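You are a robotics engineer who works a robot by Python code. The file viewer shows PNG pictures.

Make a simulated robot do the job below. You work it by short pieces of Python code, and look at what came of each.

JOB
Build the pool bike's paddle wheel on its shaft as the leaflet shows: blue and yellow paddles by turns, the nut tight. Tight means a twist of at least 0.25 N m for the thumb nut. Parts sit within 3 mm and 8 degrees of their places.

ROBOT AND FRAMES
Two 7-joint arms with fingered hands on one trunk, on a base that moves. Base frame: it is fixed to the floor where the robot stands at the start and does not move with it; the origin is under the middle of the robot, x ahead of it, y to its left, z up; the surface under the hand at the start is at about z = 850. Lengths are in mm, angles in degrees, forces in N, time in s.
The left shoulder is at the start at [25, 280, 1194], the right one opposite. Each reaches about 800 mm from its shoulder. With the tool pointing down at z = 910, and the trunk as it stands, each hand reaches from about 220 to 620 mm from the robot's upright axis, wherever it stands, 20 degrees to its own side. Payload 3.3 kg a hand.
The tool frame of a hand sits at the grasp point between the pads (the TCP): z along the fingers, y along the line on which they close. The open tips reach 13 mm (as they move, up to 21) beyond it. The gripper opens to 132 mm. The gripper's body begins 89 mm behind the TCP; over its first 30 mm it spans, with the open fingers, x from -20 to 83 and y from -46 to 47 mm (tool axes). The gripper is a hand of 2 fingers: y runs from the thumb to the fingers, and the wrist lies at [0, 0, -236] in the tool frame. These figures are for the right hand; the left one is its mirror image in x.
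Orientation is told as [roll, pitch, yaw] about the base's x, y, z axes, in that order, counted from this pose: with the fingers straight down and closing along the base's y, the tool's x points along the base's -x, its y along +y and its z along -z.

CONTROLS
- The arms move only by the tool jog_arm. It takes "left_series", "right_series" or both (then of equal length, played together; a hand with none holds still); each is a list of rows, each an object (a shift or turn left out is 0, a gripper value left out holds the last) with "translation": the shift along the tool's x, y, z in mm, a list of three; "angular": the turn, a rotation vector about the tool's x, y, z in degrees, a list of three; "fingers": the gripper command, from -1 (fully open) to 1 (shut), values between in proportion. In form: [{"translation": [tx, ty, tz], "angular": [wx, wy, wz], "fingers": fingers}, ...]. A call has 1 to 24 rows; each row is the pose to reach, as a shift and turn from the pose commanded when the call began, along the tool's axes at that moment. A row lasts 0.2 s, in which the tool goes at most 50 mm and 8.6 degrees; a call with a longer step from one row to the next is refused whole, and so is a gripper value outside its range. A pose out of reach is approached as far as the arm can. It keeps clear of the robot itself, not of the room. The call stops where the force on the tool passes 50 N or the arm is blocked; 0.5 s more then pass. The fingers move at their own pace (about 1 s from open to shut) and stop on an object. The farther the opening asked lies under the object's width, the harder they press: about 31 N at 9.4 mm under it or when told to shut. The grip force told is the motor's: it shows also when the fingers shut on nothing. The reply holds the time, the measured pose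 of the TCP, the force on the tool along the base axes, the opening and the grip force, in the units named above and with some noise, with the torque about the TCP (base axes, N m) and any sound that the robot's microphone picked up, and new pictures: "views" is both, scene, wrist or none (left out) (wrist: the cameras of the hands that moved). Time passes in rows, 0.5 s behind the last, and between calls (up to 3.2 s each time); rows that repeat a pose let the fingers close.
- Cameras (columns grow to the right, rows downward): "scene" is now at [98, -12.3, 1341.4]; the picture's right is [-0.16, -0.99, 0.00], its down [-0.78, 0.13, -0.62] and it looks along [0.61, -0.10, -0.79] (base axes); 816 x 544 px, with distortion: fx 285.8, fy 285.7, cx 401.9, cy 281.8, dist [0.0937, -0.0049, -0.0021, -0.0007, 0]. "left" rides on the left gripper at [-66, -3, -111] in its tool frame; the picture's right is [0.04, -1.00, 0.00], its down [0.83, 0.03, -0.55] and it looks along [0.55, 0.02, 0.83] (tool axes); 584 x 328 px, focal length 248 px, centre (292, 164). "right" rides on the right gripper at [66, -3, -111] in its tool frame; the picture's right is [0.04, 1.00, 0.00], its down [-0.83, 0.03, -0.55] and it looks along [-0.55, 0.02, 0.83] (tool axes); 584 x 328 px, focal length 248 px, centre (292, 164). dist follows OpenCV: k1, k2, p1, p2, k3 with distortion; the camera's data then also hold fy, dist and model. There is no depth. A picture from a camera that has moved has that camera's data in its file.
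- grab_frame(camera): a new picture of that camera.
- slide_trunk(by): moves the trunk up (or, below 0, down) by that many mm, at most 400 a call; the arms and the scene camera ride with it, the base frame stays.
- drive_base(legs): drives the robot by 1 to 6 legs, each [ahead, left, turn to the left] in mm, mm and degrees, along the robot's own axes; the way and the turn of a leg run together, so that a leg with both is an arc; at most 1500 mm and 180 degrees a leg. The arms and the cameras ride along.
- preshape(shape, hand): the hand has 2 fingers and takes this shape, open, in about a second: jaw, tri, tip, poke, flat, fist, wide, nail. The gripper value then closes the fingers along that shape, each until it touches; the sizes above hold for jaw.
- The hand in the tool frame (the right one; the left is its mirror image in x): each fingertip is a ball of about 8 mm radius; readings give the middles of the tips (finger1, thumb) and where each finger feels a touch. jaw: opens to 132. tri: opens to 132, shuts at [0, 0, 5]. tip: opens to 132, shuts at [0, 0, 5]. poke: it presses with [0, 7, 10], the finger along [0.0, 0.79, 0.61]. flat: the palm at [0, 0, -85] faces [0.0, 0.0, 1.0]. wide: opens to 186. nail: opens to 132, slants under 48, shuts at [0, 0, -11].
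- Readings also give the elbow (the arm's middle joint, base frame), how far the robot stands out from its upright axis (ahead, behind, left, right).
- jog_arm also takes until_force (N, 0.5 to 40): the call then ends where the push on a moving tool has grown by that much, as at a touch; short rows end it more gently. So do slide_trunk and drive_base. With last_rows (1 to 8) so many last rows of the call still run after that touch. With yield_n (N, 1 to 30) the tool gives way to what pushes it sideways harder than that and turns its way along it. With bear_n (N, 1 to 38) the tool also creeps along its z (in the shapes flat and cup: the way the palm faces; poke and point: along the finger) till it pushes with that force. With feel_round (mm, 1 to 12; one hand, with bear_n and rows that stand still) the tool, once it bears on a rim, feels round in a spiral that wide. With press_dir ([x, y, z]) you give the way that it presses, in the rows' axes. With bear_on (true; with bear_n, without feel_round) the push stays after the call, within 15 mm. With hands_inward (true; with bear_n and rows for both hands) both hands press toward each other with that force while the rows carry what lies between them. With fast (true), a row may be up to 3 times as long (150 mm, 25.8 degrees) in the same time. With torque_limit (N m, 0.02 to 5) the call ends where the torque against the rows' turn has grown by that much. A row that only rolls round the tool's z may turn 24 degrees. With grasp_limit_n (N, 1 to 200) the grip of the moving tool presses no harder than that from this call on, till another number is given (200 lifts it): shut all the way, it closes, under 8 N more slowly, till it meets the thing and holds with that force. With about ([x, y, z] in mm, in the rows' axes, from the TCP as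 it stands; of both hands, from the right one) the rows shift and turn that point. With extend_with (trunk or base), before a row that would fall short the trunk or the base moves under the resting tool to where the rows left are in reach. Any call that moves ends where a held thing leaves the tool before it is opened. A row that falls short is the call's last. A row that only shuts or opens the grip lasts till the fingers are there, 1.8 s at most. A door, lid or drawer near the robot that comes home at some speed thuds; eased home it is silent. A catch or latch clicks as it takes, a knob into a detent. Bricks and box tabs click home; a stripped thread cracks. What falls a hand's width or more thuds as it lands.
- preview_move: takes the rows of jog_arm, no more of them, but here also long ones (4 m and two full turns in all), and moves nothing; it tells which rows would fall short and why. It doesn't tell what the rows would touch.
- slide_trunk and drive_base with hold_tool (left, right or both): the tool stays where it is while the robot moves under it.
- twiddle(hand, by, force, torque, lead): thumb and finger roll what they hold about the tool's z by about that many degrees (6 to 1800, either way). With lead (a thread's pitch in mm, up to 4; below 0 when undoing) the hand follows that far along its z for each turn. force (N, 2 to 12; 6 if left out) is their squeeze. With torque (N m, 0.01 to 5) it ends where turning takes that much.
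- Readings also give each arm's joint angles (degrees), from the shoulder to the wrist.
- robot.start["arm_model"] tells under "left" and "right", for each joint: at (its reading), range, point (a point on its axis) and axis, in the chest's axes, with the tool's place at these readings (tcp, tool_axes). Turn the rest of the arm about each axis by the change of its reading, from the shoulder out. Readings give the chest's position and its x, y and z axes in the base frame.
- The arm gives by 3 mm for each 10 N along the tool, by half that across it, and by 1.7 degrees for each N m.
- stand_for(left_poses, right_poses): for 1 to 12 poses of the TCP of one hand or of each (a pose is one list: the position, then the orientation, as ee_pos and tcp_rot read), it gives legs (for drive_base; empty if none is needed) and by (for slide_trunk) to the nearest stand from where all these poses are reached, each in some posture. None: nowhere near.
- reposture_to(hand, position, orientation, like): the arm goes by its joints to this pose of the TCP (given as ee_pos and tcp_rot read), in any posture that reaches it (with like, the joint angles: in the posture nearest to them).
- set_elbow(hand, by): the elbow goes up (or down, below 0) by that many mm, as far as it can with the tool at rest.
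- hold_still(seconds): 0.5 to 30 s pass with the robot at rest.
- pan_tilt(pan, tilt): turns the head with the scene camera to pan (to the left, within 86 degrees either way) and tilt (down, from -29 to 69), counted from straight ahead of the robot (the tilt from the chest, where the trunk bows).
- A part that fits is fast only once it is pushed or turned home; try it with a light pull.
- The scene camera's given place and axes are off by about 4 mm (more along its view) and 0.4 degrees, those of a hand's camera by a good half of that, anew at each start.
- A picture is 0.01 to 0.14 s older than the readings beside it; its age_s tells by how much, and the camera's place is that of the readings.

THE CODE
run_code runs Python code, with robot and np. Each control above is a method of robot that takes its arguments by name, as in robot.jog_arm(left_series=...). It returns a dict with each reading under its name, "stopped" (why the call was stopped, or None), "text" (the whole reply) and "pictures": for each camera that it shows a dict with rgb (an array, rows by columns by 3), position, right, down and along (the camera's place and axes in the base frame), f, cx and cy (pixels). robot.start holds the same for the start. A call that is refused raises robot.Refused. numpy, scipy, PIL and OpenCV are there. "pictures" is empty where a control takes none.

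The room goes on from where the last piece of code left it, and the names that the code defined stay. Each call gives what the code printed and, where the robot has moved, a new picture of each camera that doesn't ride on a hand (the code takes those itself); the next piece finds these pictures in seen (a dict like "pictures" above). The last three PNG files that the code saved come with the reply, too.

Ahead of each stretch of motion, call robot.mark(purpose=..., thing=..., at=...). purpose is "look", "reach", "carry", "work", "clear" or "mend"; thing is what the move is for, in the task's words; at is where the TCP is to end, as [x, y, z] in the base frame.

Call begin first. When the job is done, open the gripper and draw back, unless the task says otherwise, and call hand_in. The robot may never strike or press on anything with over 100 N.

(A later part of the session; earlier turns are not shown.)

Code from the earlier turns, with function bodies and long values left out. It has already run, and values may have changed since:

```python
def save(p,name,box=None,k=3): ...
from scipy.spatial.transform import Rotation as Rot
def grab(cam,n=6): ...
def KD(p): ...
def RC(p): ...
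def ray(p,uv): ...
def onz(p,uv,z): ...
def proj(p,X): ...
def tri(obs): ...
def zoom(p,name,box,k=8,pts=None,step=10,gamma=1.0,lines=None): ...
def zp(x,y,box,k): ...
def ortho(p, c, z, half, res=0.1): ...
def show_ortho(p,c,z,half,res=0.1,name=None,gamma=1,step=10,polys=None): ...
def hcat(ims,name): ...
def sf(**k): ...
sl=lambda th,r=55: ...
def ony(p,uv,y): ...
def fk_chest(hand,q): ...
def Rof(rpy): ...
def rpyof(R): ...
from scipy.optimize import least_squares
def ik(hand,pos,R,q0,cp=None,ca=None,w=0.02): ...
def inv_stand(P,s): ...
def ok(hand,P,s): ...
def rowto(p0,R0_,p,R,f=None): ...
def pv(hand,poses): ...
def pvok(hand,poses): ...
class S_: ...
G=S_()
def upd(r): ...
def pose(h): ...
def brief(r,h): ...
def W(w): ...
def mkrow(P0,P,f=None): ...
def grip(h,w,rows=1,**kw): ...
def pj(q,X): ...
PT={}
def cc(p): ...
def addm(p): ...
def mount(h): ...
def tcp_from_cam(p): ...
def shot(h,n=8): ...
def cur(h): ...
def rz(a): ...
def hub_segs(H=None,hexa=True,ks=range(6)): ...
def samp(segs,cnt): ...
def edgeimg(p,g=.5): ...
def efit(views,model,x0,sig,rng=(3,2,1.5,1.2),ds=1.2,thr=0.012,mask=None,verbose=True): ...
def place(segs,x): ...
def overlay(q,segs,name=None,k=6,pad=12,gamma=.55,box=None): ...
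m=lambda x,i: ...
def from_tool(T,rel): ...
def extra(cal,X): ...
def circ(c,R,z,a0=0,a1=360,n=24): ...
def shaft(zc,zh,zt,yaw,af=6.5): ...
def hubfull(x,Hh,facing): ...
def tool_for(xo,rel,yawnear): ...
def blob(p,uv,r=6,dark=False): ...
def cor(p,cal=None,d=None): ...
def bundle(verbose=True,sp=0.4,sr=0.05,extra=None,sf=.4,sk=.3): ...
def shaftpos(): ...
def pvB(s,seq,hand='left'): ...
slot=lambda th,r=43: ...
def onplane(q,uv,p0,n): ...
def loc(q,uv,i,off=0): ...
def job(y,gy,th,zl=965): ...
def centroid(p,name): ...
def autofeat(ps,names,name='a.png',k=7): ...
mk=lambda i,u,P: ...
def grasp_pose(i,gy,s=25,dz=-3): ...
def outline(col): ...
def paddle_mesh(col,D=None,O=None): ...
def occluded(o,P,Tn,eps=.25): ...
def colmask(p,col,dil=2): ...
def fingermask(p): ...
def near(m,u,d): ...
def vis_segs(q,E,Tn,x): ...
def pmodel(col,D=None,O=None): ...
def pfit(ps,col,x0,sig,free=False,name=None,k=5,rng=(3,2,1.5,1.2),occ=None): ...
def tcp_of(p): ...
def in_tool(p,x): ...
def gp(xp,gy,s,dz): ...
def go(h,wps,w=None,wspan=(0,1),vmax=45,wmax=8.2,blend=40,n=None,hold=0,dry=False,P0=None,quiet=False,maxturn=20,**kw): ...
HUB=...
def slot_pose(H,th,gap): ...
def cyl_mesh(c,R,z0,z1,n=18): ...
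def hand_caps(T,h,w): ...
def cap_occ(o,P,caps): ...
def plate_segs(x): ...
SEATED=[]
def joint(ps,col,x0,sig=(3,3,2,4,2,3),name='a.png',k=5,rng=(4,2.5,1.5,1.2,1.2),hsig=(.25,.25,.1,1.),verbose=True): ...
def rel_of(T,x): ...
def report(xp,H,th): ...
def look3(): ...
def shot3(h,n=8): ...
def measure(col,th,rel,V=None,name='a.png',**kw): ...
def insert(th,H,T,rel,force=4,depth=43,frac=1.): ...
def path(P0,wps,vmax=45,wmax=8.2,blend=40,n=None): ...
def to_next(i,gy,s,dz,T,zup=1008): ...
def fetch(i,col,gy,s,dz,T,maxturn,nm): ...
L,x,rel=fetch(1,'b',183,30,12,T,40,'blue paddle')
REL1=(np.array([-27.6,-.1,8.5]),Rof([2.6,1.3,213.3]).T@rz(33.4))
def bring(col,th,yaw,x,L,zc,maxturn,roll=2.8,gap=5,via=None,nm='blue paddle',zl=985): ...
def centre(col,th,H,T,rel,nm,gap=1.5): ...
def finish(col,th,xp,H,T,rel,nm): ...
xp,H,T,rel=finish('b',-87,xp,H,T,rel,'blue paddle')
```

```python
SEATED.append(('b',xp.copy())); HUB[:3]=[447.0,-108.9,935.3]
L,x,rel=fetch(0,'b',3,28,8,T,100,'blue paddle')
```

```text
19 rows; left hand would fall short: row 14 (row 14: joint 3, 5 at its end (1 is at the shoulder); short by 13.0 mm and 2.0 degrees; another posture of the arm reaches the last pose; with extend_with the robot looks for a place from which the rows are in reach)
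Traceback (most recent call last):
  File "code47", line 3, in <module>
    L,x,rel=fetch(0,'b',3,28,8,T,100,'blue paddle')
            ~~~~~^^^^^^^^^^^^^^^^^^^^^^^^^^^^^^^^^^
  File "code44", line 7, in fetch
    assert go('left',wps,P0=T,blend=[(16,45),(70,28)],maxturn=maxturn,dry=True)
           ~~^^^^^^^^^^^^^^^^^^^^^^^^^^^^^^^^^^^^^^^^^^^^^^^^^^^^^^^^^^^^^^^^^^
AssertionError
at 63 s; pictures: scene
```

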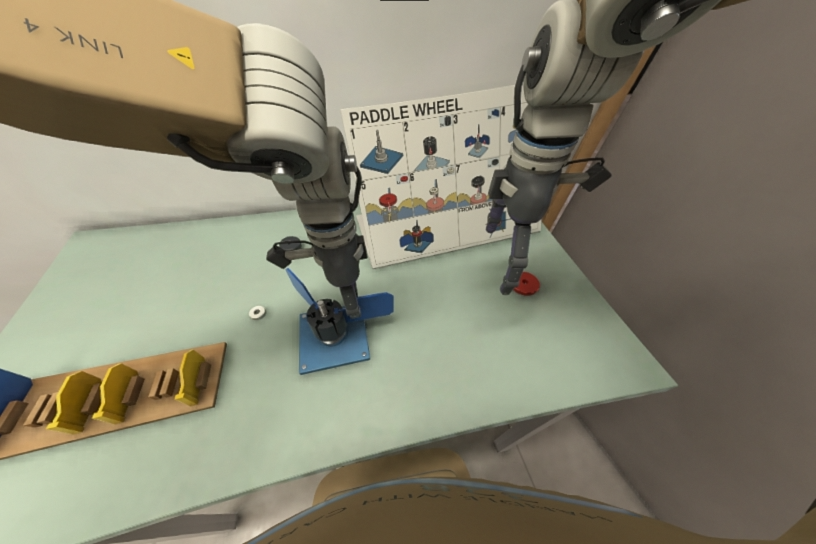

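```python
g=gp(np.r_[PT['T0'],0,0,3],3,28,8); up=T.copy(); up[2]=1008; up[3:5]=0
hv=tool_for(slot_pose(HUB,153,5),(np.array([28,0,8.]),Rof([0,0,3]).T@rz(3)),153); print(hv)
for dx,dz in [(0,75),(20,70),(35,70),(20,60)]:
    c=g+[dx,dx*.052,dz,0,0,0]
    print(dx,dz,end=' '); go('left',[up,c,g],P0=T,blend=[(16,45),(70,25)],maxturn=100,dry=True)
    lift=g+[dx,dx*.052,62,0,0,0]
    seq=[up,(up+c)/2,c,g,g+[0,0,22,0,0,0],lift,[400,150,990,0,0,65],[400,0,1000,0,0,125],hv+[0,0,14,0,0,0],hv,hv-[0,0,45,0,0,0]]
    print('    back:',robot.preview_move(left_series=[mkrow(T,np.array(q,float)) for q in seq])['text'].split('\n')[0][:200])
print(G.last['left_joint angles'])
```

```text
[405.9  -88.26 986.5    0.     0.   153.34]
0 75 19 rows; left hand would fall short: row 14 (row 14: joint 3, 5 at its end (1 is at the shoulder); short by 18.0 mm and 3.0 degrees; another posture of the arm reaches the last pose; with extend_with the robot looks for a place from which the rows are in reach)
    back: left hand would fall short: row 3, 6 (row 3: joint 3, 5 at its end (1 is at the shoulder); short by 28.0 mm and 5.0 degrees; another posture of the arm reaches the last pose; with extend_with the robo
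20 70 19 rows; every row is in reach
    back: every row is in reach
35 70 19 rows; every row is in reach
    back: every row is in reach
20 60 19 rows; every row is in reach
    back: every row is in reach
[120.4, -9.2, -120.6, 84.5, -53.6, 34.9, 10.3]
at 63 s; pictures: scene
```

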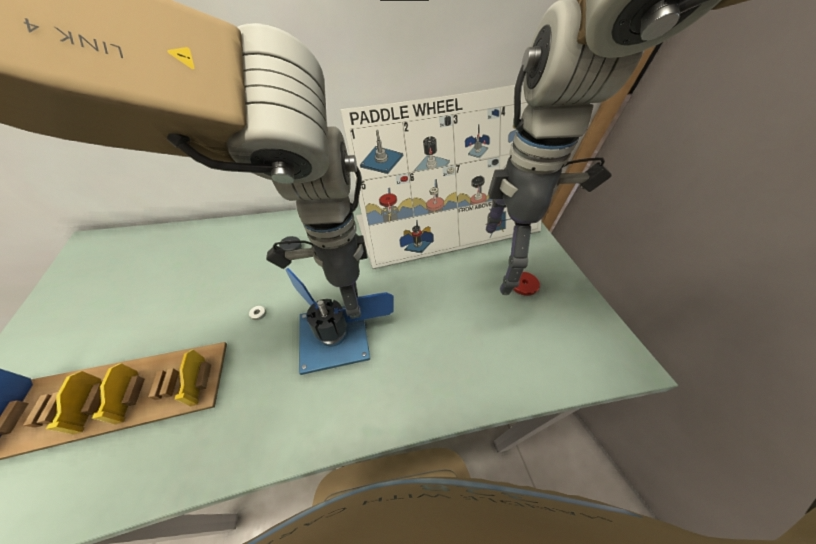

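```python
def to_next(i,gy,s,dz,T,zup=1008):
    g=gp(np.r_[PT['T%d'%i],0,0,3],gy,s,dz); up=T.copy(); up[2]=zup; up[3:5]=0; dx=30 if i==0 else 0
    return g,[up,[g[0]+dx,g[1]+dx*.052,g[2]+75,0,0,g[5]],g]
L,x,rel=fetch(0,'b',3,28,8,T,100,'blue paddle')
```

```text
19 rows; every row is in reach
left t 64.4 pos [451.6, -159.4, 941.0] rot [3.8, 2.2, 93.3] F [0.5, 0.3, -0.4] T [-0.02, -0.01, -0.01] w 17.7 gf 0.0 stopped None
   | left joints allow a turn about the tool's z of: [70.0, -170.0]
left t 69.3 pos [383.0, 324.5, 904.3] rot [0.1, -0.1, 3.2] F [-0.3, 0.6, -1.0] T [0.01, 0.0, -0.02] w 17.2 gf 0.1 stopped None
   | left joints allow a turn about the tool's z of: [20.0, -320.0]
fit [353.35 326.61 896.32   0.45   0.95   3.28] +- [0.15 0.03 0.17 0.1  0.21 0.04] n [210] med px 0.13
[28.66  2.93  8.39]
at 69 s; pictures: scene, a.png, b.png
```

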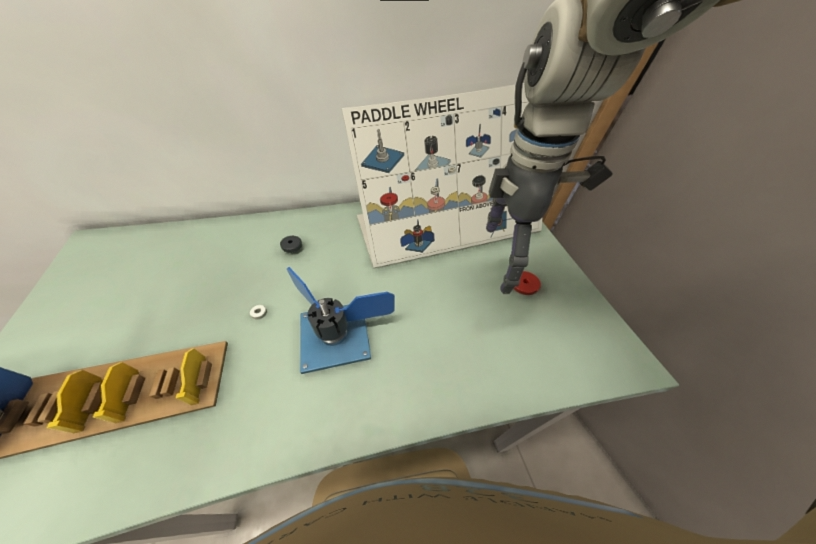

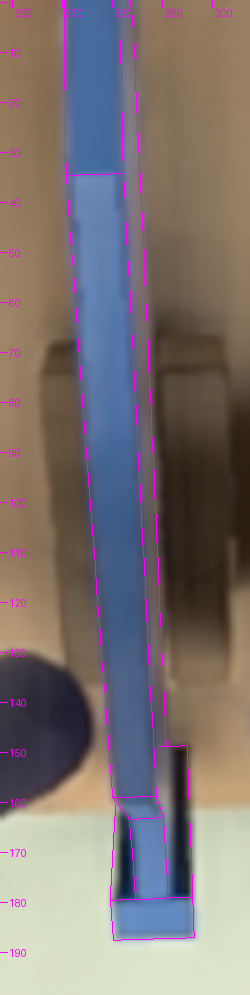

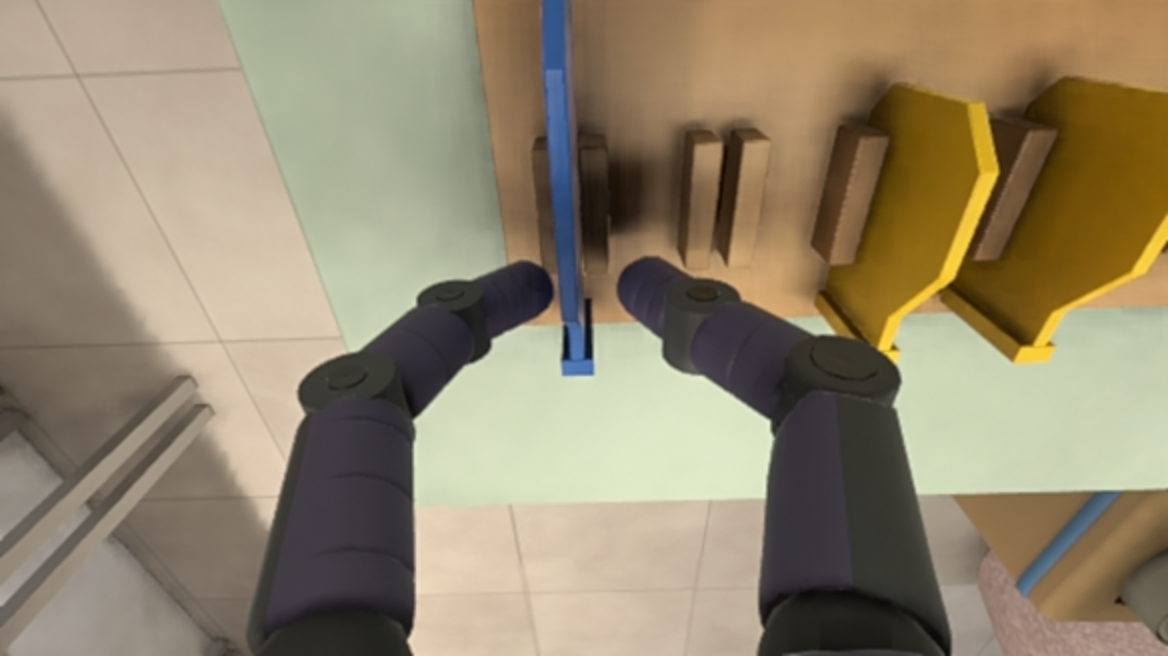

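```python
def bring(col,th,yaw,x,L,maxturn,mid,bl,gap=5,nm='blue paddle',roll=3.2,pitch=0,zc=0,shift=0):
    rl0=in_tool(L,x); rows=([{'translation':[0,float(shift),0]}] if shift else [])+[{'translation':[0,float(shift),0],'fingers':1.}]
    r=upd(robot.jog_arm(left_series=rows)); G.f['left']=1.; brief(r,'left')
    L2=shot3('left'); rl0=(np.array([rl0[0][0],-.7,rl0[0][2]]),rl0[1])
    x2=pfit([L2],col,from_tool(tcp_of(L2),rl0),[2,2,1,2,.5,2],name='c.png'); rl=in_tool(L2,x2); print(rl[0],G.last.get('left_touch'))
    assert G.last['left_grasp_force']>20 and 0.8<G.last['left_grip_width']<5
    P=tcp_of(L2); gy=180*np.round((P[5]-3)/180)+3; R0_=Rof([0,0,gy]).T@rz(3)
    rl=(np.array([rl[0][0],-.7,rl[0][2]]),Rot.from_rotvec(np.radians([roll,pitch,0])).as_matrix()@R0_)
    hov=tool_for(slot_pose(HUB,th,gap),rl,yaw); print('hover',hov)
    top=hov.copy(); top[2]=max(zc,hov[2]+16)
    wps=mid(P)+[top,hov]; bl=bl+[(40,min(18,(top[2]-hov[2])/2))]
    G.plan=(wps,P,bl,maxturn,rl)
    assert go('left',wps,P0=P,blend=bl,maxturn=maxturn,dry=True)
    robot.mark(purpose='carry',thing=nm,at=list(hov[:3]))
    go('left',wps,P0=P,blend=bl,maxturn=maxturn,hold=2)
    return measure(col,th,rl,rng=(6,4,2.5,1.5,1.2,1.2))
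mid=lambda P:[P+[0,0,30,0,0,0],P+[30,-5,72,0,0,3],[400,150,995,0,0,72],[395,10,1003,0,0,128]]
xp,H,T,rel=bring('b',153,153,x,L,160,mid,[(12,20),(20,40),(60,60),(60,40)],shift=2.6)
save(G.V[0],'b.png',k=2)
```

```text
left t 70.6 pos [382.1, 328.1, 902.8] rot [0.1, -0.1, 3.2] F [-0.8, 0.4, -0.5] T [0.03, 0.02, -0.02] w 0.0 gf 31.8 stopped None
   | left joints allow a turn about the tool's z of: [20.0, -320.0]
fit [353.86 325.66 897.87  -0.89   0.76   3.31] +- [0.15 0.05 0.19 0.06 0.21 0.05] n [187] med px 0.27
[27.76 -1.02  5.03] [[-0.7, 2.4, 5.6], [0.3, -1.7, 3.4]]
Traceback (most recent call last):
  File "code50", line 19, in <module>
    xp,H,T,rel=bring('b',153,153,x,L,160,mid,[(12,20),(20,40),(60,60),(60,40)],shift=2.6)
               ~~~~~^^^^^^^^^^^^^^^^^^^^^^^^^^^^^^^^^^^^^^^^^^^^^^^^^^^^^^^^^^^^^^^^^^^^^
  File "code50", line 7, in bring
    assert G.last['left_grasp_force']>20 and 0.8<G.last['left_grip_width']<5
           ^^^^^^^^^^^^^^^^^^^^^^^^^^^^^^^^^^^^^^^^^^^^^^^^^^^^^^^^^^^^^^^^^
AssertionError
at 71 s; pictures: scene, c.png
```

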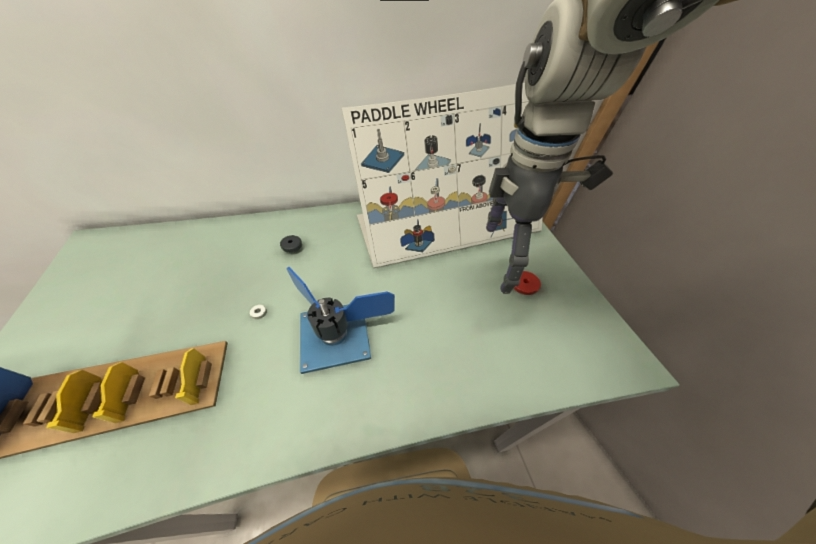

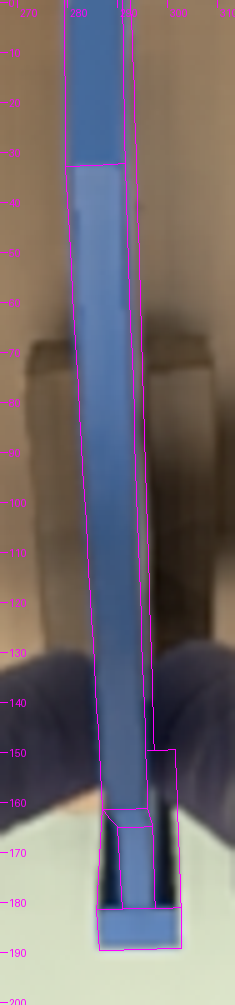

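```python
def close_on(col,x,L,shift=0):
    rl0=in_tool(L,x); rows=([{'translation':[0,float(shift),0]}] if shift else [])+[{'translation':[0,float(shift),0],'fingers':1.}]
    r=upd(robot.jog_arm(left_series=rows)); G.f['left']=1.; brief(r,'left')
    return held_fit(col,rl0)
def held_fit(col,rl0):
    L2=shot3('left'); rl0=(np.array([rl0[0][0],-.7,rl0[0][2]]),rl0[1])
    x2=pfit([L2],col,from_tool(tcp_of(L2),rl0),[2,2,1,2,.5,2],name='c.png'); rl=in_tool(L2,x2); tc=G.last.get('left_touch'); print(rl[0],tc)
    assert G.last['left_grasp_force']>20 and abs(rl[0][1])<3
    return L2,rl
def carry(col,th,yaw,L2,rl,maxturn,mid,bl,gap=5,nm='blue paddle',roll=3.2,pitch=0,zc=0):
    P=tcp_of(L2); gy=180*np.round((P[5]-3)/180)+3; R0_=Rof([0,0,gy]).T@rz(3)
    rl=(np.array([rl[0][0],-.7,rl[0][2]]),Rot.from_rotvec(np.radians([roll,pitch,0])).as_matrix()@R0_)
    hov=tool_for(slot_pose(HUB,th,gap),rl,yaw); print('hover',hov)
    top=hov.copy(); top[2]=max(zc,hov[2]+16)
    wps=mid(P)+[top,hov]; bl=bl+[(40,min(18,(top[2]-hov[2])/2))]
    G.plan=(wps,P,bl,maxturn,rl)
    assert go('left',wps,P0=P,blend=bl,maxturn=maxturn,dry=True)
    robot.mark(purpose='carry',thing=nm,at=list(hov[:3]))
    go('left',wps,P0=P,blend=bl,maxturn=maxturn,hold=2)
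    return measure(col,th,rl,rng=(6,4,2.5,1.5,1.2,1.2))
L2,rl=held_fit('b',(np.array([27.8,0,5.5]),in_tool(L,x)[1]))
xp,H,T,rel=carry('b',153,153,L2,rl,160,mid,[(12,20),(20,40),(60,60),(60,40)])
save(G.V[0],'b.png',k=2)
```

```text
fit [353.83 325.71 897.82  -0.79   0.79   3.3 ] +- [0.15 0.05 0.18 0.07 0.21 0.05] n [174] med px 0.27
[27.81 -0.96  5.08] [[-0.7, 2.4, 5.6], [0.3, -1.7, 3.4]]
hover [405.89 -88.72 983.61   3.2    0.   153.34]
24 rows; every row is in reach
left t 77.3 pos [406.1, -89.7, 985.2] rot [3.1, 0.1, 152.9] F [0.6, 0.4, -1.3] T [-0.01, -0.01, 0.02] w 0.0 gf 31.1 stopped None
   | left joints allow a turn about the tool's z of: [260.0, -100.0]
paddle [ 430.64 -103.49  981.98   -0.29    1.68  152.72] hub [ 447.39 -109.01  935.95   34.56] cam shifts [[-0.3, 2.4, -1.9], [-1.0, 0.3, -1.2], [0.3, -1.4, 7.1]]
foot bottom vs slot (out, side, up) [-1.61  2.05  7.85] roll,pitch,yaw [-0.29  1.68 -1.85]
in hand [28.   -0.56  4.07] T [405.5  -91.13 985.99   3.08   0.18 153.11]
at 77 s; pictures: scene, c.png, a.png, b.png
```

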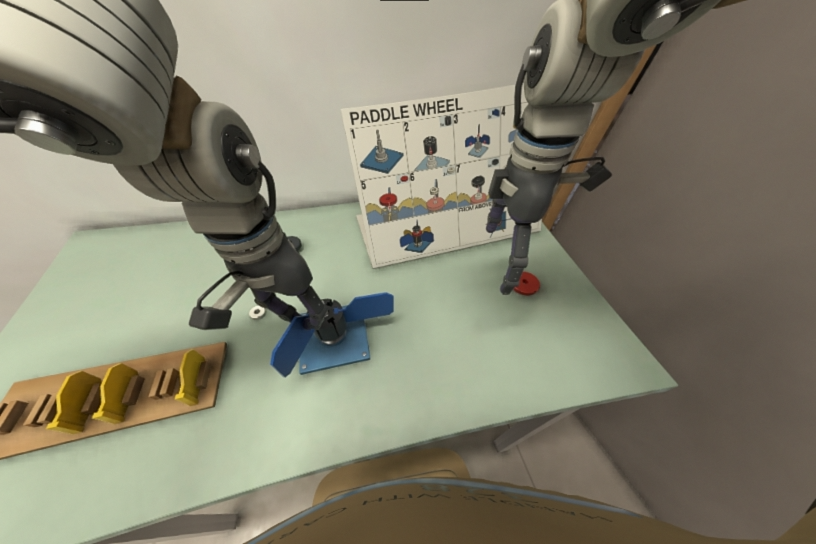

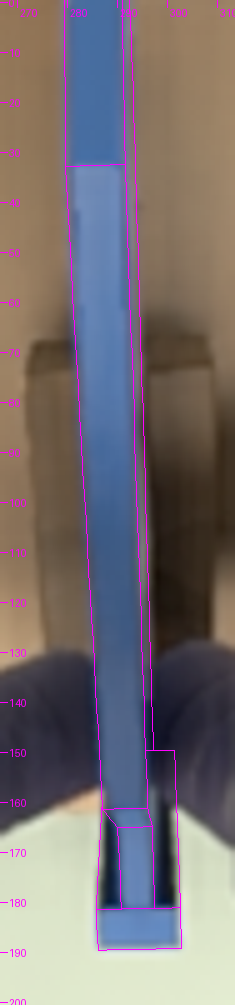

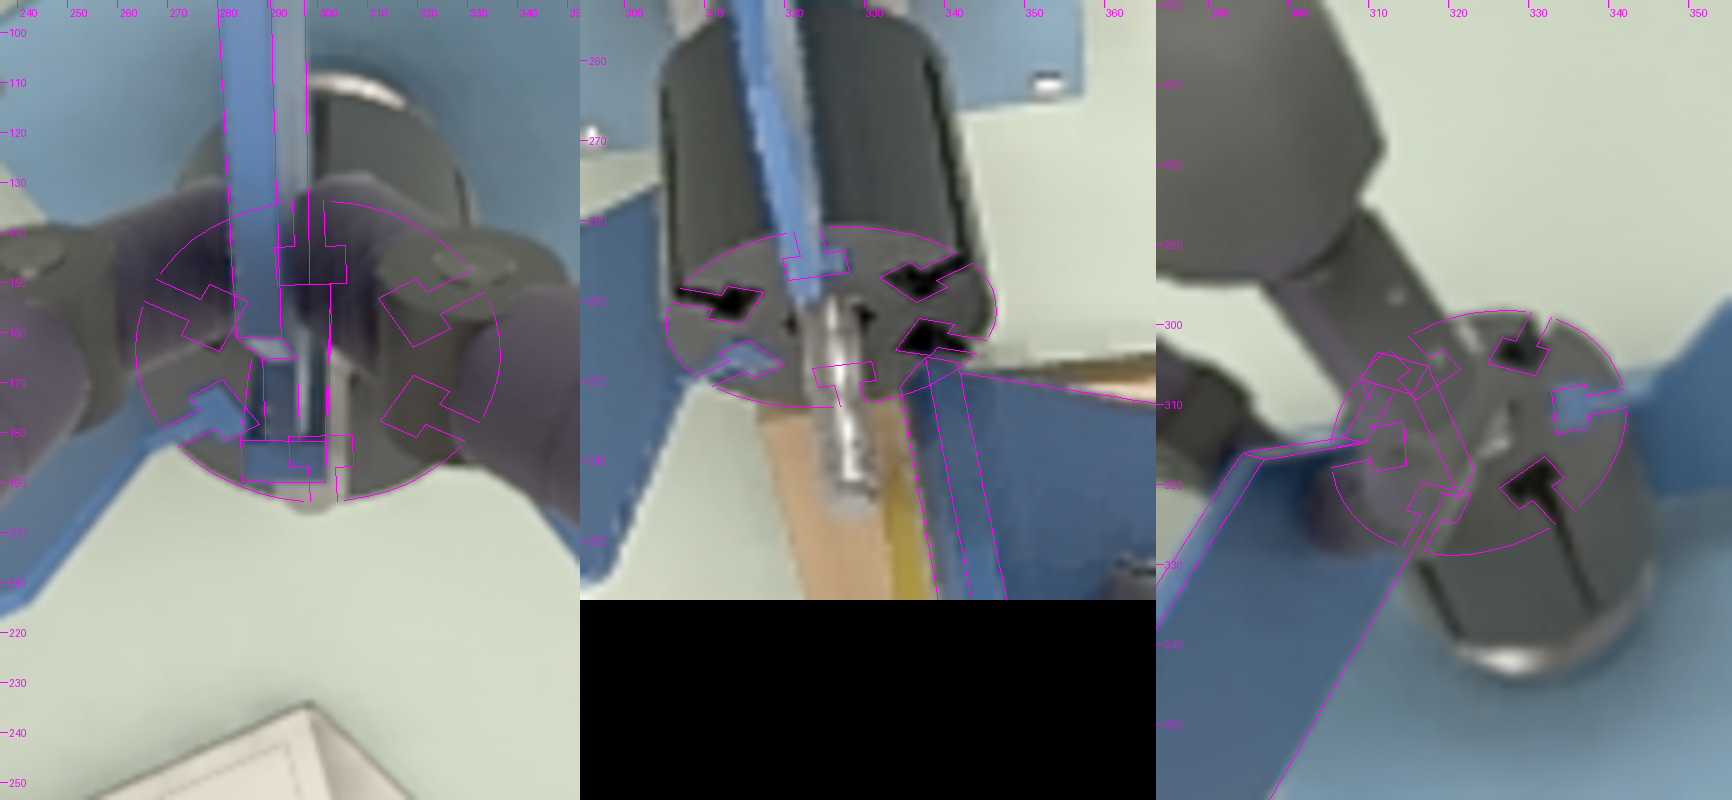

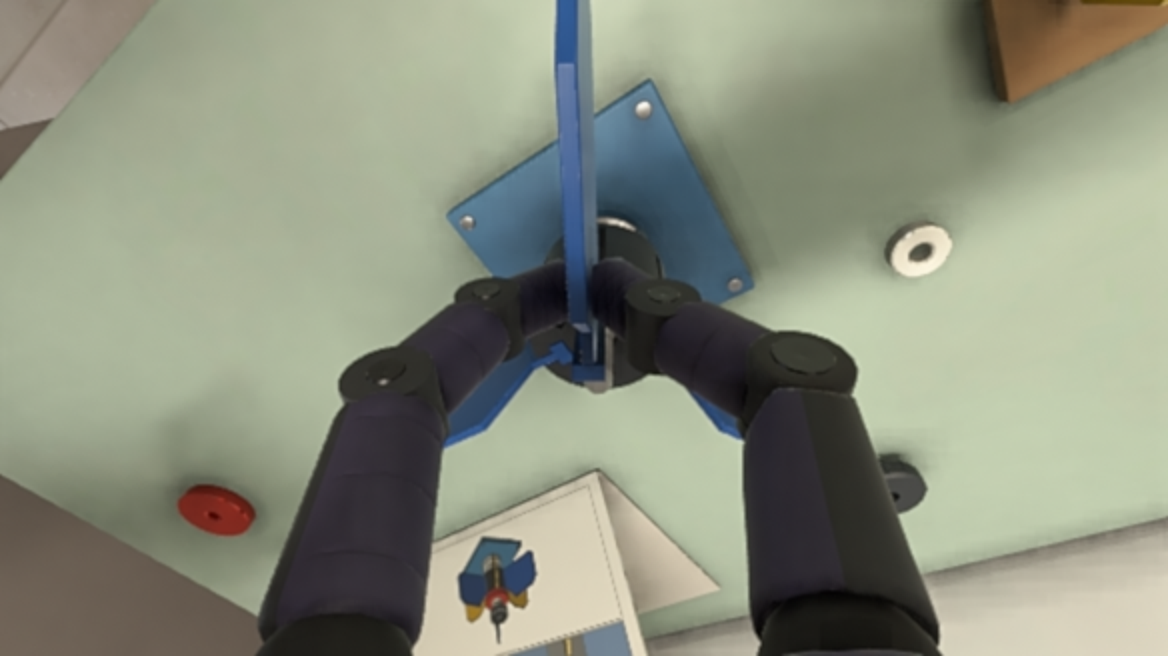

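```python
HUB[:3]=[447.0,-108.9,935.3];HUB[5]=33.45
V=G.V
for rng in [(3,2,1.5,1.2,1.2),(2,1.5,1.5,1.2,1.2,1.2)]:
    x2,H2,T2=joint(V,'b',xp,hsig=(.1,.1,.05,.1),rng=rng); report(x2,H2,153); print(rel_of(T2,x2)[0])
x2,H2,T2=joint(V[:2],'b',xp,hsig=(.1,.1,.05,.1),rng=rng,name='b.png',k=7); report(x2,H2,153); print(rel_of(T2,x2)[0])
```

```text
paddle [ 429.87 -102.94  981.26    0.33    1.5   152.39] hub [ 446.97 -108.02  935.26   33.52] cam shifts [[-1.4, -3.5, 0.6], [1.2, 0.3, -1.2], [0.2, 0.0, 0.5]]
foot bottom vs slot (out, side, up) [-1.42  3.32  7.81] roll,pitch,yaw [ 0.33  1.5  -1.12]
[28.74  5.07  2.57]
paddle [ 429.85 -102.72  981.24    0.31    1.51  152.59] hub [ 446.97 -107.97  935.25   33.54] cam shifts [[-1.7, -3.9, 0.7], [1.0, 0.3, -1.2], [0.4, 0.2, 0.6]]
foot bottom vs slot (out, side, up) [-1.33  3.15  7.8 ] roll,pitch,yaw [ 0.31  1.51 -0.95]
[28.53  5.44  2.53]
paddle [ 430.74 -104.17  981.32    2.53   -0.11  153.47] hub [ 447.12 -108.84  935.5    33.39] cam shifts [[-1.5, -0.1, -0.9], [0.9, 0.3, -0.8]]
foot bottom vs slot (out, side, up) [-1.19  4.84  7.66] roll,pitch,yaw [ 2.53 -0.11  0.08]
[28.45  2.76  3.89]
at 77 s; pictures: a.png, b.png
```

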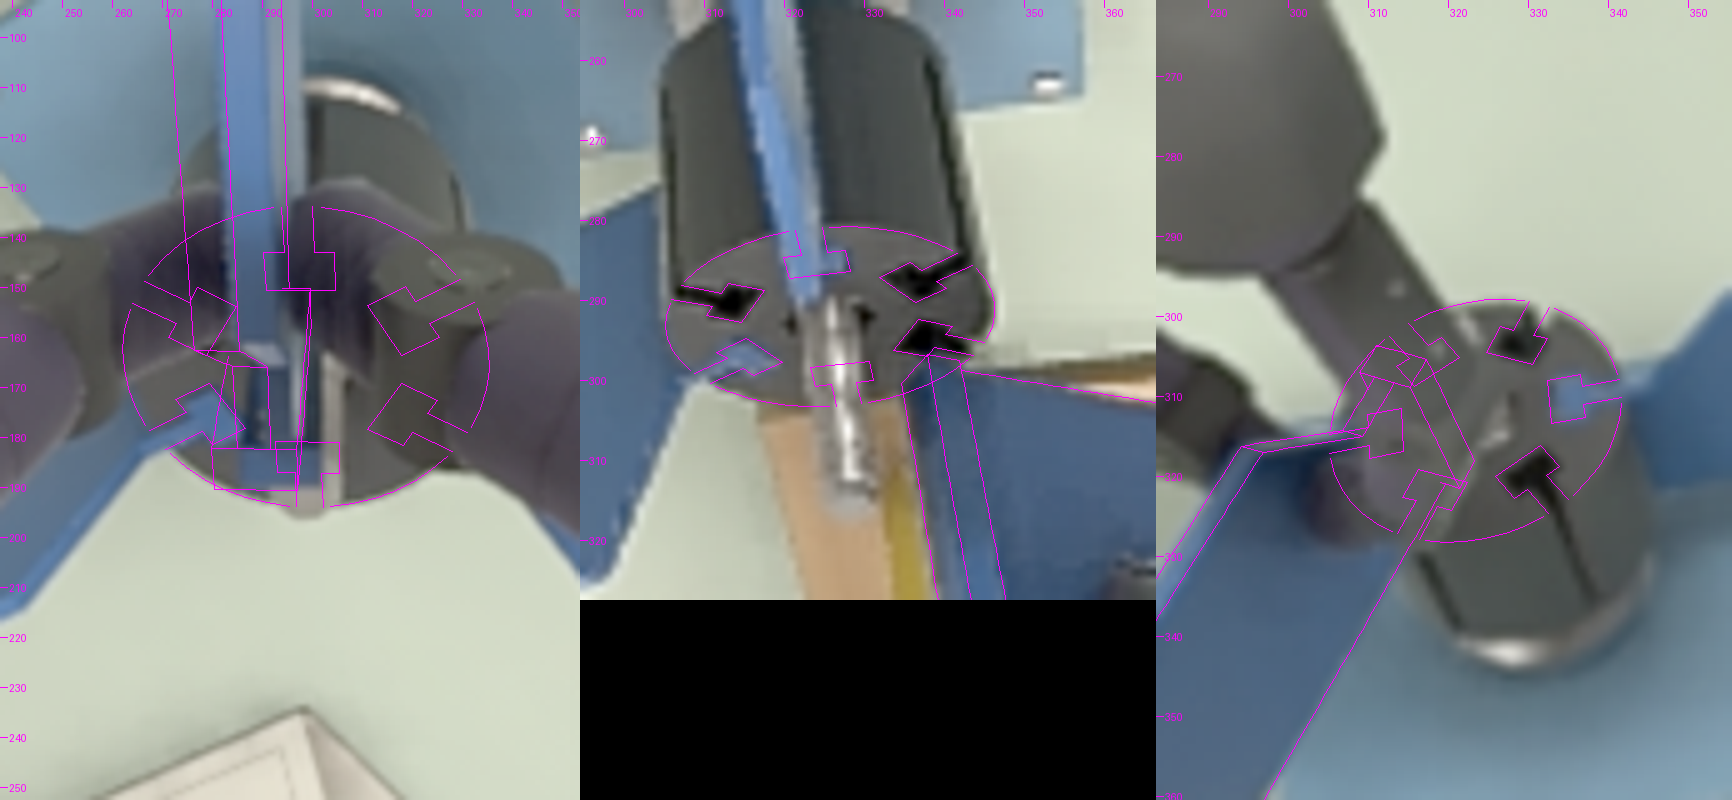

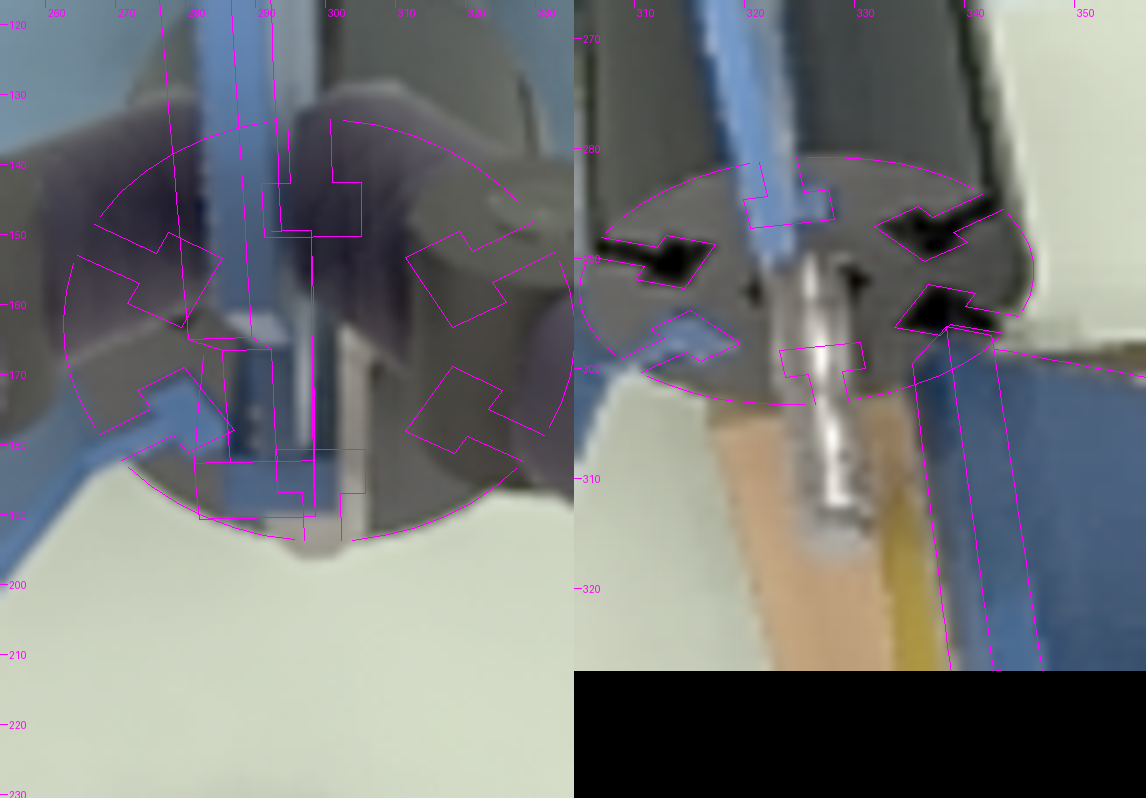

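```python
def register(p,occl=None):
    """shift of the camera from screw centroids and the like"""
    p['d']=np.zeros(6); obs=[]
    for n in ('screw_nl','screw_nr','screw_fl','screw_fr','washer'):
        if n in GONE: continue
        uv=centroid(p,n)
        if uv is not None and np.abs(np.array(uv)-pj(cc(p),PT[n])[0]).max()<4.5: obs.append((n,np.array(uv)))
    if not obs: return
    def f(d): return np.r_[np.concatenate([(pj(cor(p,d=d),PT[n])[0]-uv)/.3 for n,uv in obs]),d/[1.2,1.2,1.2,.06,.06,.06]]
    o=least_squares(f,np.zeros(6),loss='cauchy',f_scale=1.5); p['d']=o.x
    print(p['cam'],'reg',[n for n,_ in obs],o.x,np.round(o.fun[:-6]*.3,1))
GONE=set()
def measure(col,th,rel,V=None,name='a.png',rng=(3,2,1.5,1.2,1.2),hsig=(.2,.2,.1,.4),**kw):
    V=look3() if V is None else V
    for p in V: register(p)
    x0=from_tool(tcp_of(V[0]),rel); x0[5]=th+(x0[5]-th+180)%360-180
    x0=pfit([V[0]],col,x0,[1.5,1.5,1,3,1.5,2],rng=(4,2.5,1.5))
    xp,H,T=joint(V,col,x0,name=name,rng=rng,hsig=hsig,**kw); e,ang=report(xp,H,th); r=rel_of(T,xp); print('in hand',r[0],'T',T)
    G.V=V; return xp,H,T,r
xp,H,T,rel=measure('b',153,rel,V)
```

```text
left reg ['screw_nl', 'screw_nr', 'screw_fl', 'washer'] [-1.7   2.09  0.03  0.01  0.03 -0.03] [ 0.3 -0.2 -0.1  0.1 -0.1 -0.1 -0.1  0.3]
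right reg ['screw_nr', 'screw_fr'] [ 0.7   0.69 -0.12  0.01 -0.01 -0.  ] [ 0.   0.1  0.1 -0. ]
scene reg ['screw_nl', 'screw_nr', 'washer'] [-0.08  0.16 -0.44  0.    0.01  0.01] [ 0.1  0.2  0.  -0.2 -0.2  0. ]
fit [ 430.91 -103.4   981.08   -0.02    2.01  153.02] +- [0.25 0.13 0.34 0.07 0.47 0.1 ] n [127] med px 0.17
paddle [ 429.96 -101.75  981.08    0.41    1.84  152.69] hub [ 446.97 -108.34  935.35   33.68] cam shifts [[1.4, -3.1, 1.3], [0.1, 0.8, -0.5], [0.7, -0.2, -0.4]]
foot bottom vs slot (out, side, up) [-1.04  1.93  7.56] roll,pitch,yaw [ 0.41  1.84 -1.  ]
in hand [28.9   0.61  3.07] T [404.53 -87.98 984.02   3.09   0.19 153.08]
at 77 s; pictures: a.png
```

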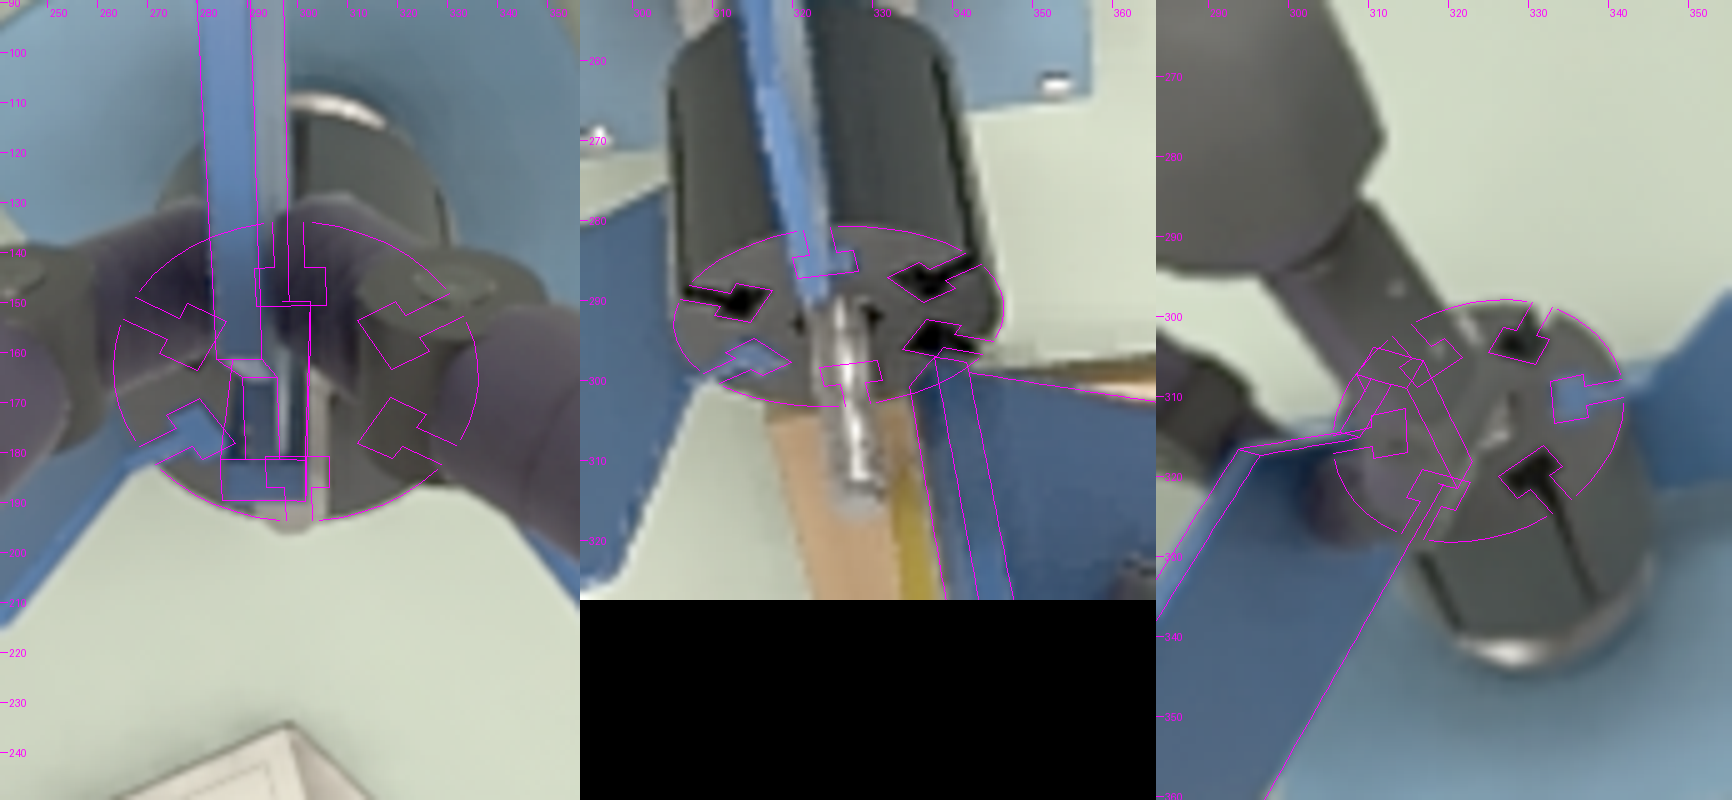

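```python
import inspect
_efit=efit
def efit(views,model,x0,sig,**kw):
    sig=np.array(sig,float); sig[sig==.07]=.015
    return _efit(views,model,x0,sig,**kw)
xp,H,T,rel=measure('b',153,rel,V,name=None)
xp,H,T,rel=centre('b',153,H,T,rel,'blue paddle')
zoom(G.V[1],'b.png',(318,280,356,315),24,gamma=.6)
```

```text
left reg ['screw_nl', 'screw_nr', 'screw_fl', 'washer'] [-1.7   2.09  0.03  0.01  0.03 -0.03] [ 0.3 -0.2 -0.1  0.1 -0.1 -0.1 -0.1  0.3]
right reg ['screw_nr', 'screw_fr'] [ 0.7   0.69 -0.12  0.01 -0.01 -0.  ] [ 0.   0.1  0.1 -0. ]
scene reg ['screw_nl', 'screw_nr', 'washer'] [-0.08  0.16 -0.44  0.    0.01  0.01] [ 0.1  0.2  0.  -0.2 -0.2  0. ]
fit [ 433.35 -104.41  977.76    0.08   -3.76  153.12] +- [0.46 0.23 0.63 0.07 0.3  0.11] n [148] med px 0.25
paddle [ 430.16 -102.03  979.92    0.4     0.65  152.78] hub [ 446.83 -108.31  935.3    33.67] cam shifts [[3.9, -3.9, 2.1], [0.1, 0.7, -0.6], [0.5, -0.5, 0.1]]
foot bottom vs slot (out, side, up) [-0.69  2.04  6.42] roll,pitch,yaw [ 0.4   0.65 -0.89]
in hand [31.81  0.33  3.41] T [402.02 -87.17 983.2    3.09   0.19 153.08]
left t 78.0 pos [406.9, -87.7, 981.1] rot [2.7, -0.4, 154.1] F [-0.4, 0.0, -0.4] T [0.03, 0.0, -0.02] w 0.0 gf 30.7 stopped None
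   | left joints allow a turn about the tool's z of: [260.0, -100.0]
left reg ['screw_nl', 'screw_nr', 'screw_fl', 'screw_fr', 'washer'] [ 0.46  1.27  0.2   0.01  0.01 -0.02] [ 0.4 -0.2 -0.2  0.1 -0.2  0.   0.5 -4.9 -0.1  0.7]
right reg ['screw_nr', 'screw_fr'] [ 0.72  0.76 -0.09  0.01 -0.01 -0.  ] [-0.   0.1  0.1 -0. ]
scene reg ['screw_nl', 'screw_nr', 'washer'] [-0.2   0.17 -0.49  0.    0.02  0.01] [ 0.1  0.2  0.  -0.2 -0.2  0. ]
fit [ 434.35 -101.84  979.8    -0.51    6.82  154.41] +- [0.44 0.21 0.64 0.08 0.69 0.08] n [139] med px 0.19
paddle [433.25 -97.16 974.39   0.96   3.98 153.68] hub [ 446.36 -108.74  935.31   33.59] cam shifts [[-1.1, -8.8, 2.8], [3.3, 0.4, -0.3], [0.3, -0.5, 0.1]]
foot bottom vs slot (out, side, up) [-3.75 -3.9   0.98] roll,pitch,yaw [0.96 3.98 0.09]
in hand [30.6   4.11  3.73] T [407.63 -79.97 978.22   2.73  -0.54 154.1 ]
at 78 s; pictures: scene, a.png, b.png
```

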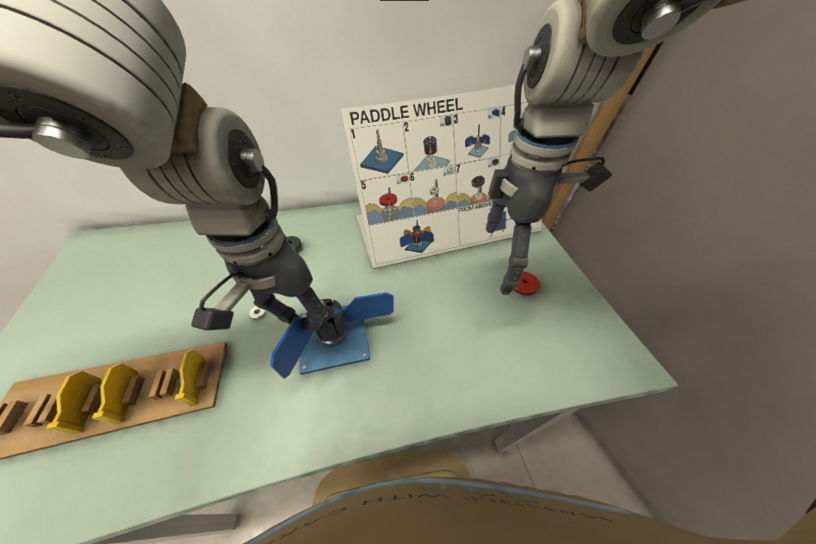

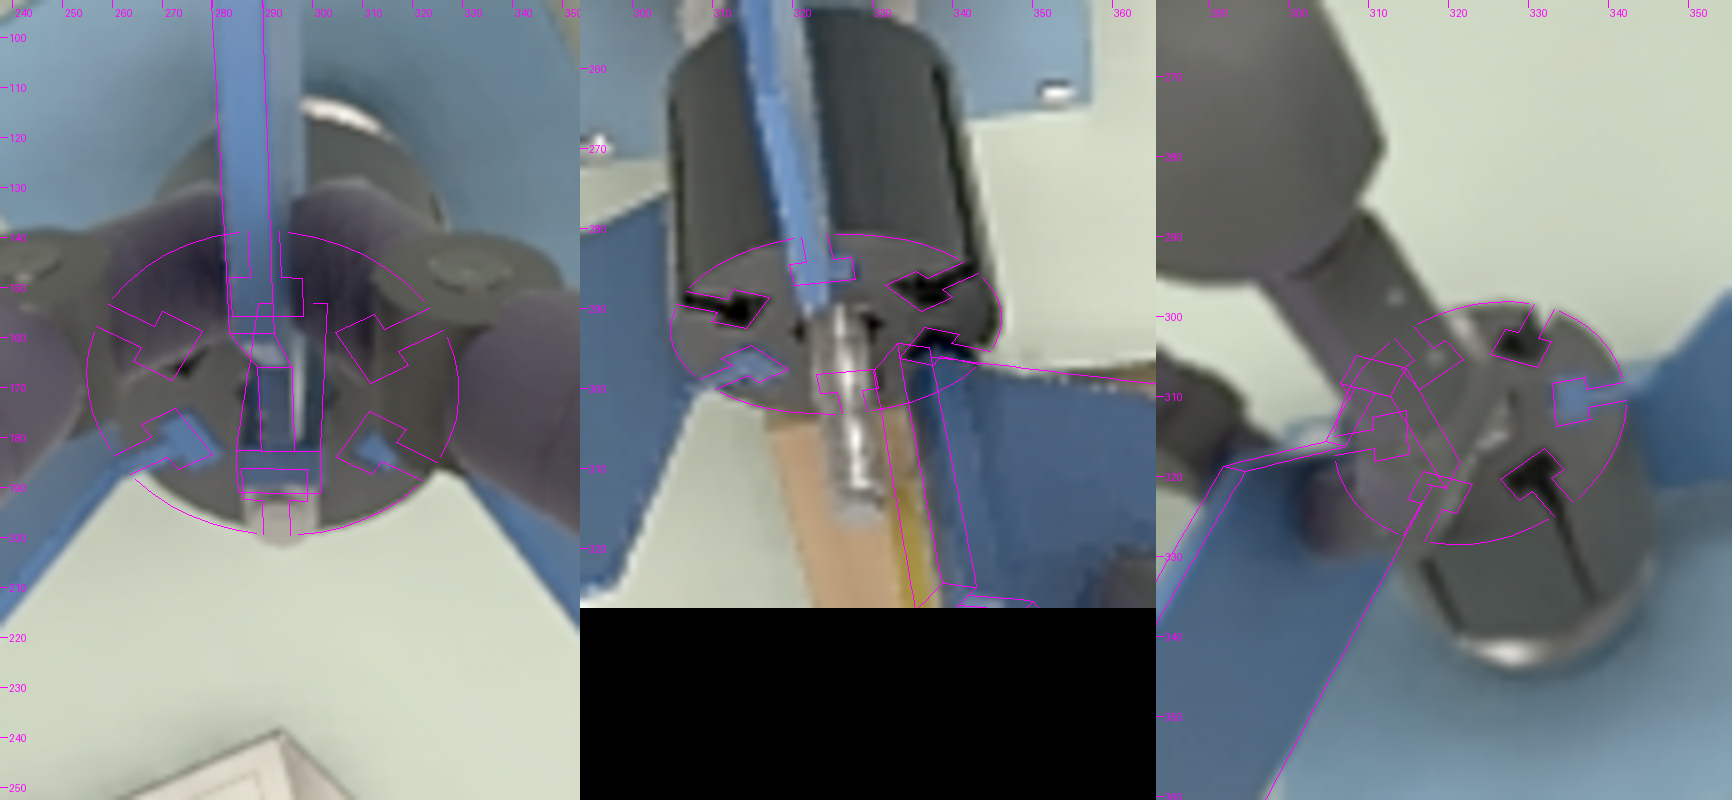

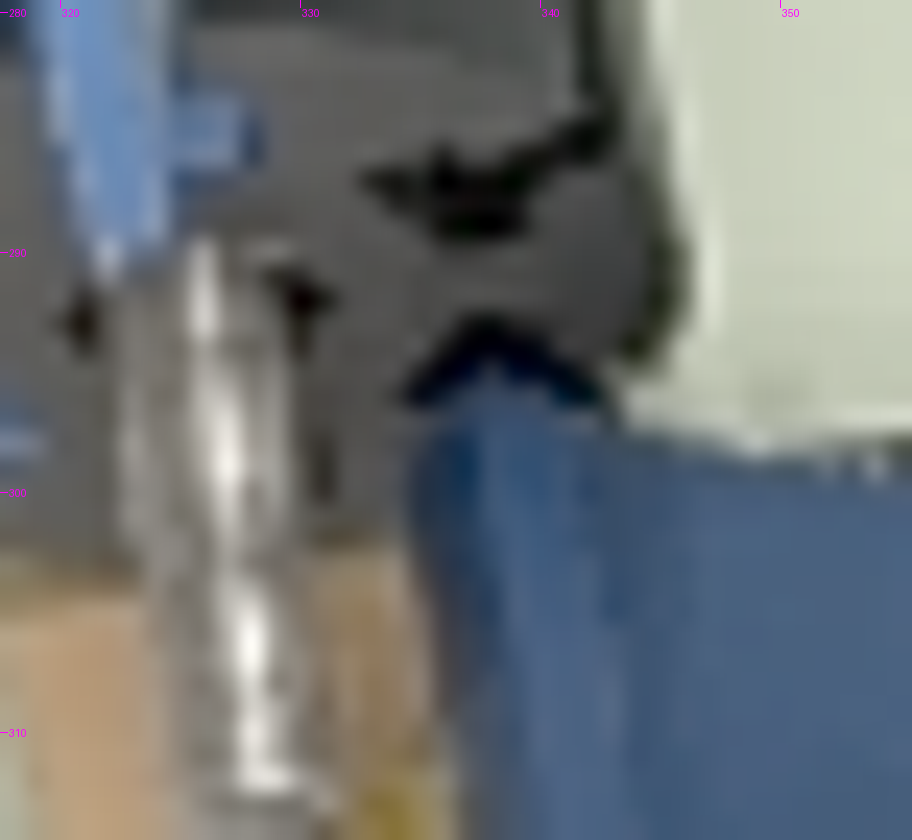

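```python
def efit(views,model,x0,sig,**kw):
    sig=np.array(sig,float); i=np.where(sig==.07)[0]
    if len(i): sig[i]=.01; sig[i-3]=.12
    return _efit(views,model,x0,sig,**kw)
def measure(col,th,rel,V=None,name='a.png',rng=(2.5,2,1.5,1.2,1.2),hsig=(.2,.2,.1,.4),pre=True,sig=(1,1,1,2,1,2),**kw):
    V=look3() if V is None else V
    for p in V: register(p)
    x0=from_tool(tcp_of(V[0]),rel); x0[5]=th+(x0[5]-th+180)%360-180
    if pre: x0=pfit([V[0]],col,x0,[.5,.5,.3,3,.3,2],rng=(4,2.5,1.5))
    xp,H,T=joint(V,col,x0,sig=sig,name=name,rng=rng,hsig=hsig,**kw); e,ang=report(xp,H,th); r=rel_of(T,xp); print('in hand',r[0],'T',T)
    G.V=V; return xp,H,T,r
relg=(np.array([28.,-.6,4.1]),Rof([3.08,.18,153.11]).T@Rot.from_euler('xyz',[-.1,1.6,152.9],degrees=True).as_matrix())
V2=G.V
measure('b',153,relg,V,name='b.png',pre=False)
xp,H,T,rel=measure('b',153,relg,V2,pre=False)
```

```text
left reg ['screw_nl', 'screw_nr', 'screw_fl', 'washer'] [-1.7   2.09  0.03  0.01  0.03 -0.03] [ 0.3 -0.2 -0.1  0.1 -0.1 -0.1 -0.1  0.3]
right reg ['screw_nr', 'screw_fr'] [ 0.7   0.69 -0.12  0.01 -0.01 -0.  ] [ 0.   0.1  0.1 -0. ]
scene reg ['screw_nl', 'screw_nr', 'washer'] [-0.08  0.16 -0.44  0.    0.01  0.01] [ 0.1  0.2  0.  -0.2 -0.2  0. ]
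paddle [ 429.85 -101.91  981.03    0.37    1.88  152.72] hub [ 446.92 -108.45  935.33   33.75] cam shifts [[1.7, -2.8, 1.4], [0.0, 0.5, -0.4], [0.5, -0.1, 0.0]]
foot bottom vs slot (out, side, up) [-1.04  1.96  7.52] roll,pitch,yaw [ 0.37  1.88 -1.04]
in hand [28.95  0.46  3.08] T [404.31 -88.24 983.98   3.09   0.2  153.07]
left reg ['screw_nl', 'screw_nr', 'screw_fl', 'screw_fr', 'washer'] [ 0.46  1.27  0.2   0.01  0.01 -0.02] [ 0.4 -0.2 -0.2  0.1 -0.2  0.   0.5 -4.9 -0.1  0.7]
right reg ['screw_nr', 'screw_fr'] [ 0.72  0.76 -0.09  0.01 -0.01 -0.  ] [-0.   0.1  0.1 -0. ]
scene reg ['screw_nl', 'screw_nr', 'washer'] [-0.2   0.17 -0.49  0.    0.02  0.01] [ 0.1  0.2  0.  -0.2 -0.2  0. ]
paddle [430.74 -99.08 976.5   -0.04   1.   153.76] hub [ 447.03 -108.46  935.24   33.46] cam shifts [[1.2, -2.9, 0.8], [0.0, 0.2, -0.2], [0.5, -0.3, -0.0]]
foot bottom vs slot (out, side, up) [ 0.11 -1.15  3.08] roll,pitch,yaw [-0.04  1.    0.3 ]
in hand [28.68  0.57  3.47] T [405.29 -85.9  980.21   2.73  -0.54 154.1 ]
at 78 s; pictures: b.png, a.png
```

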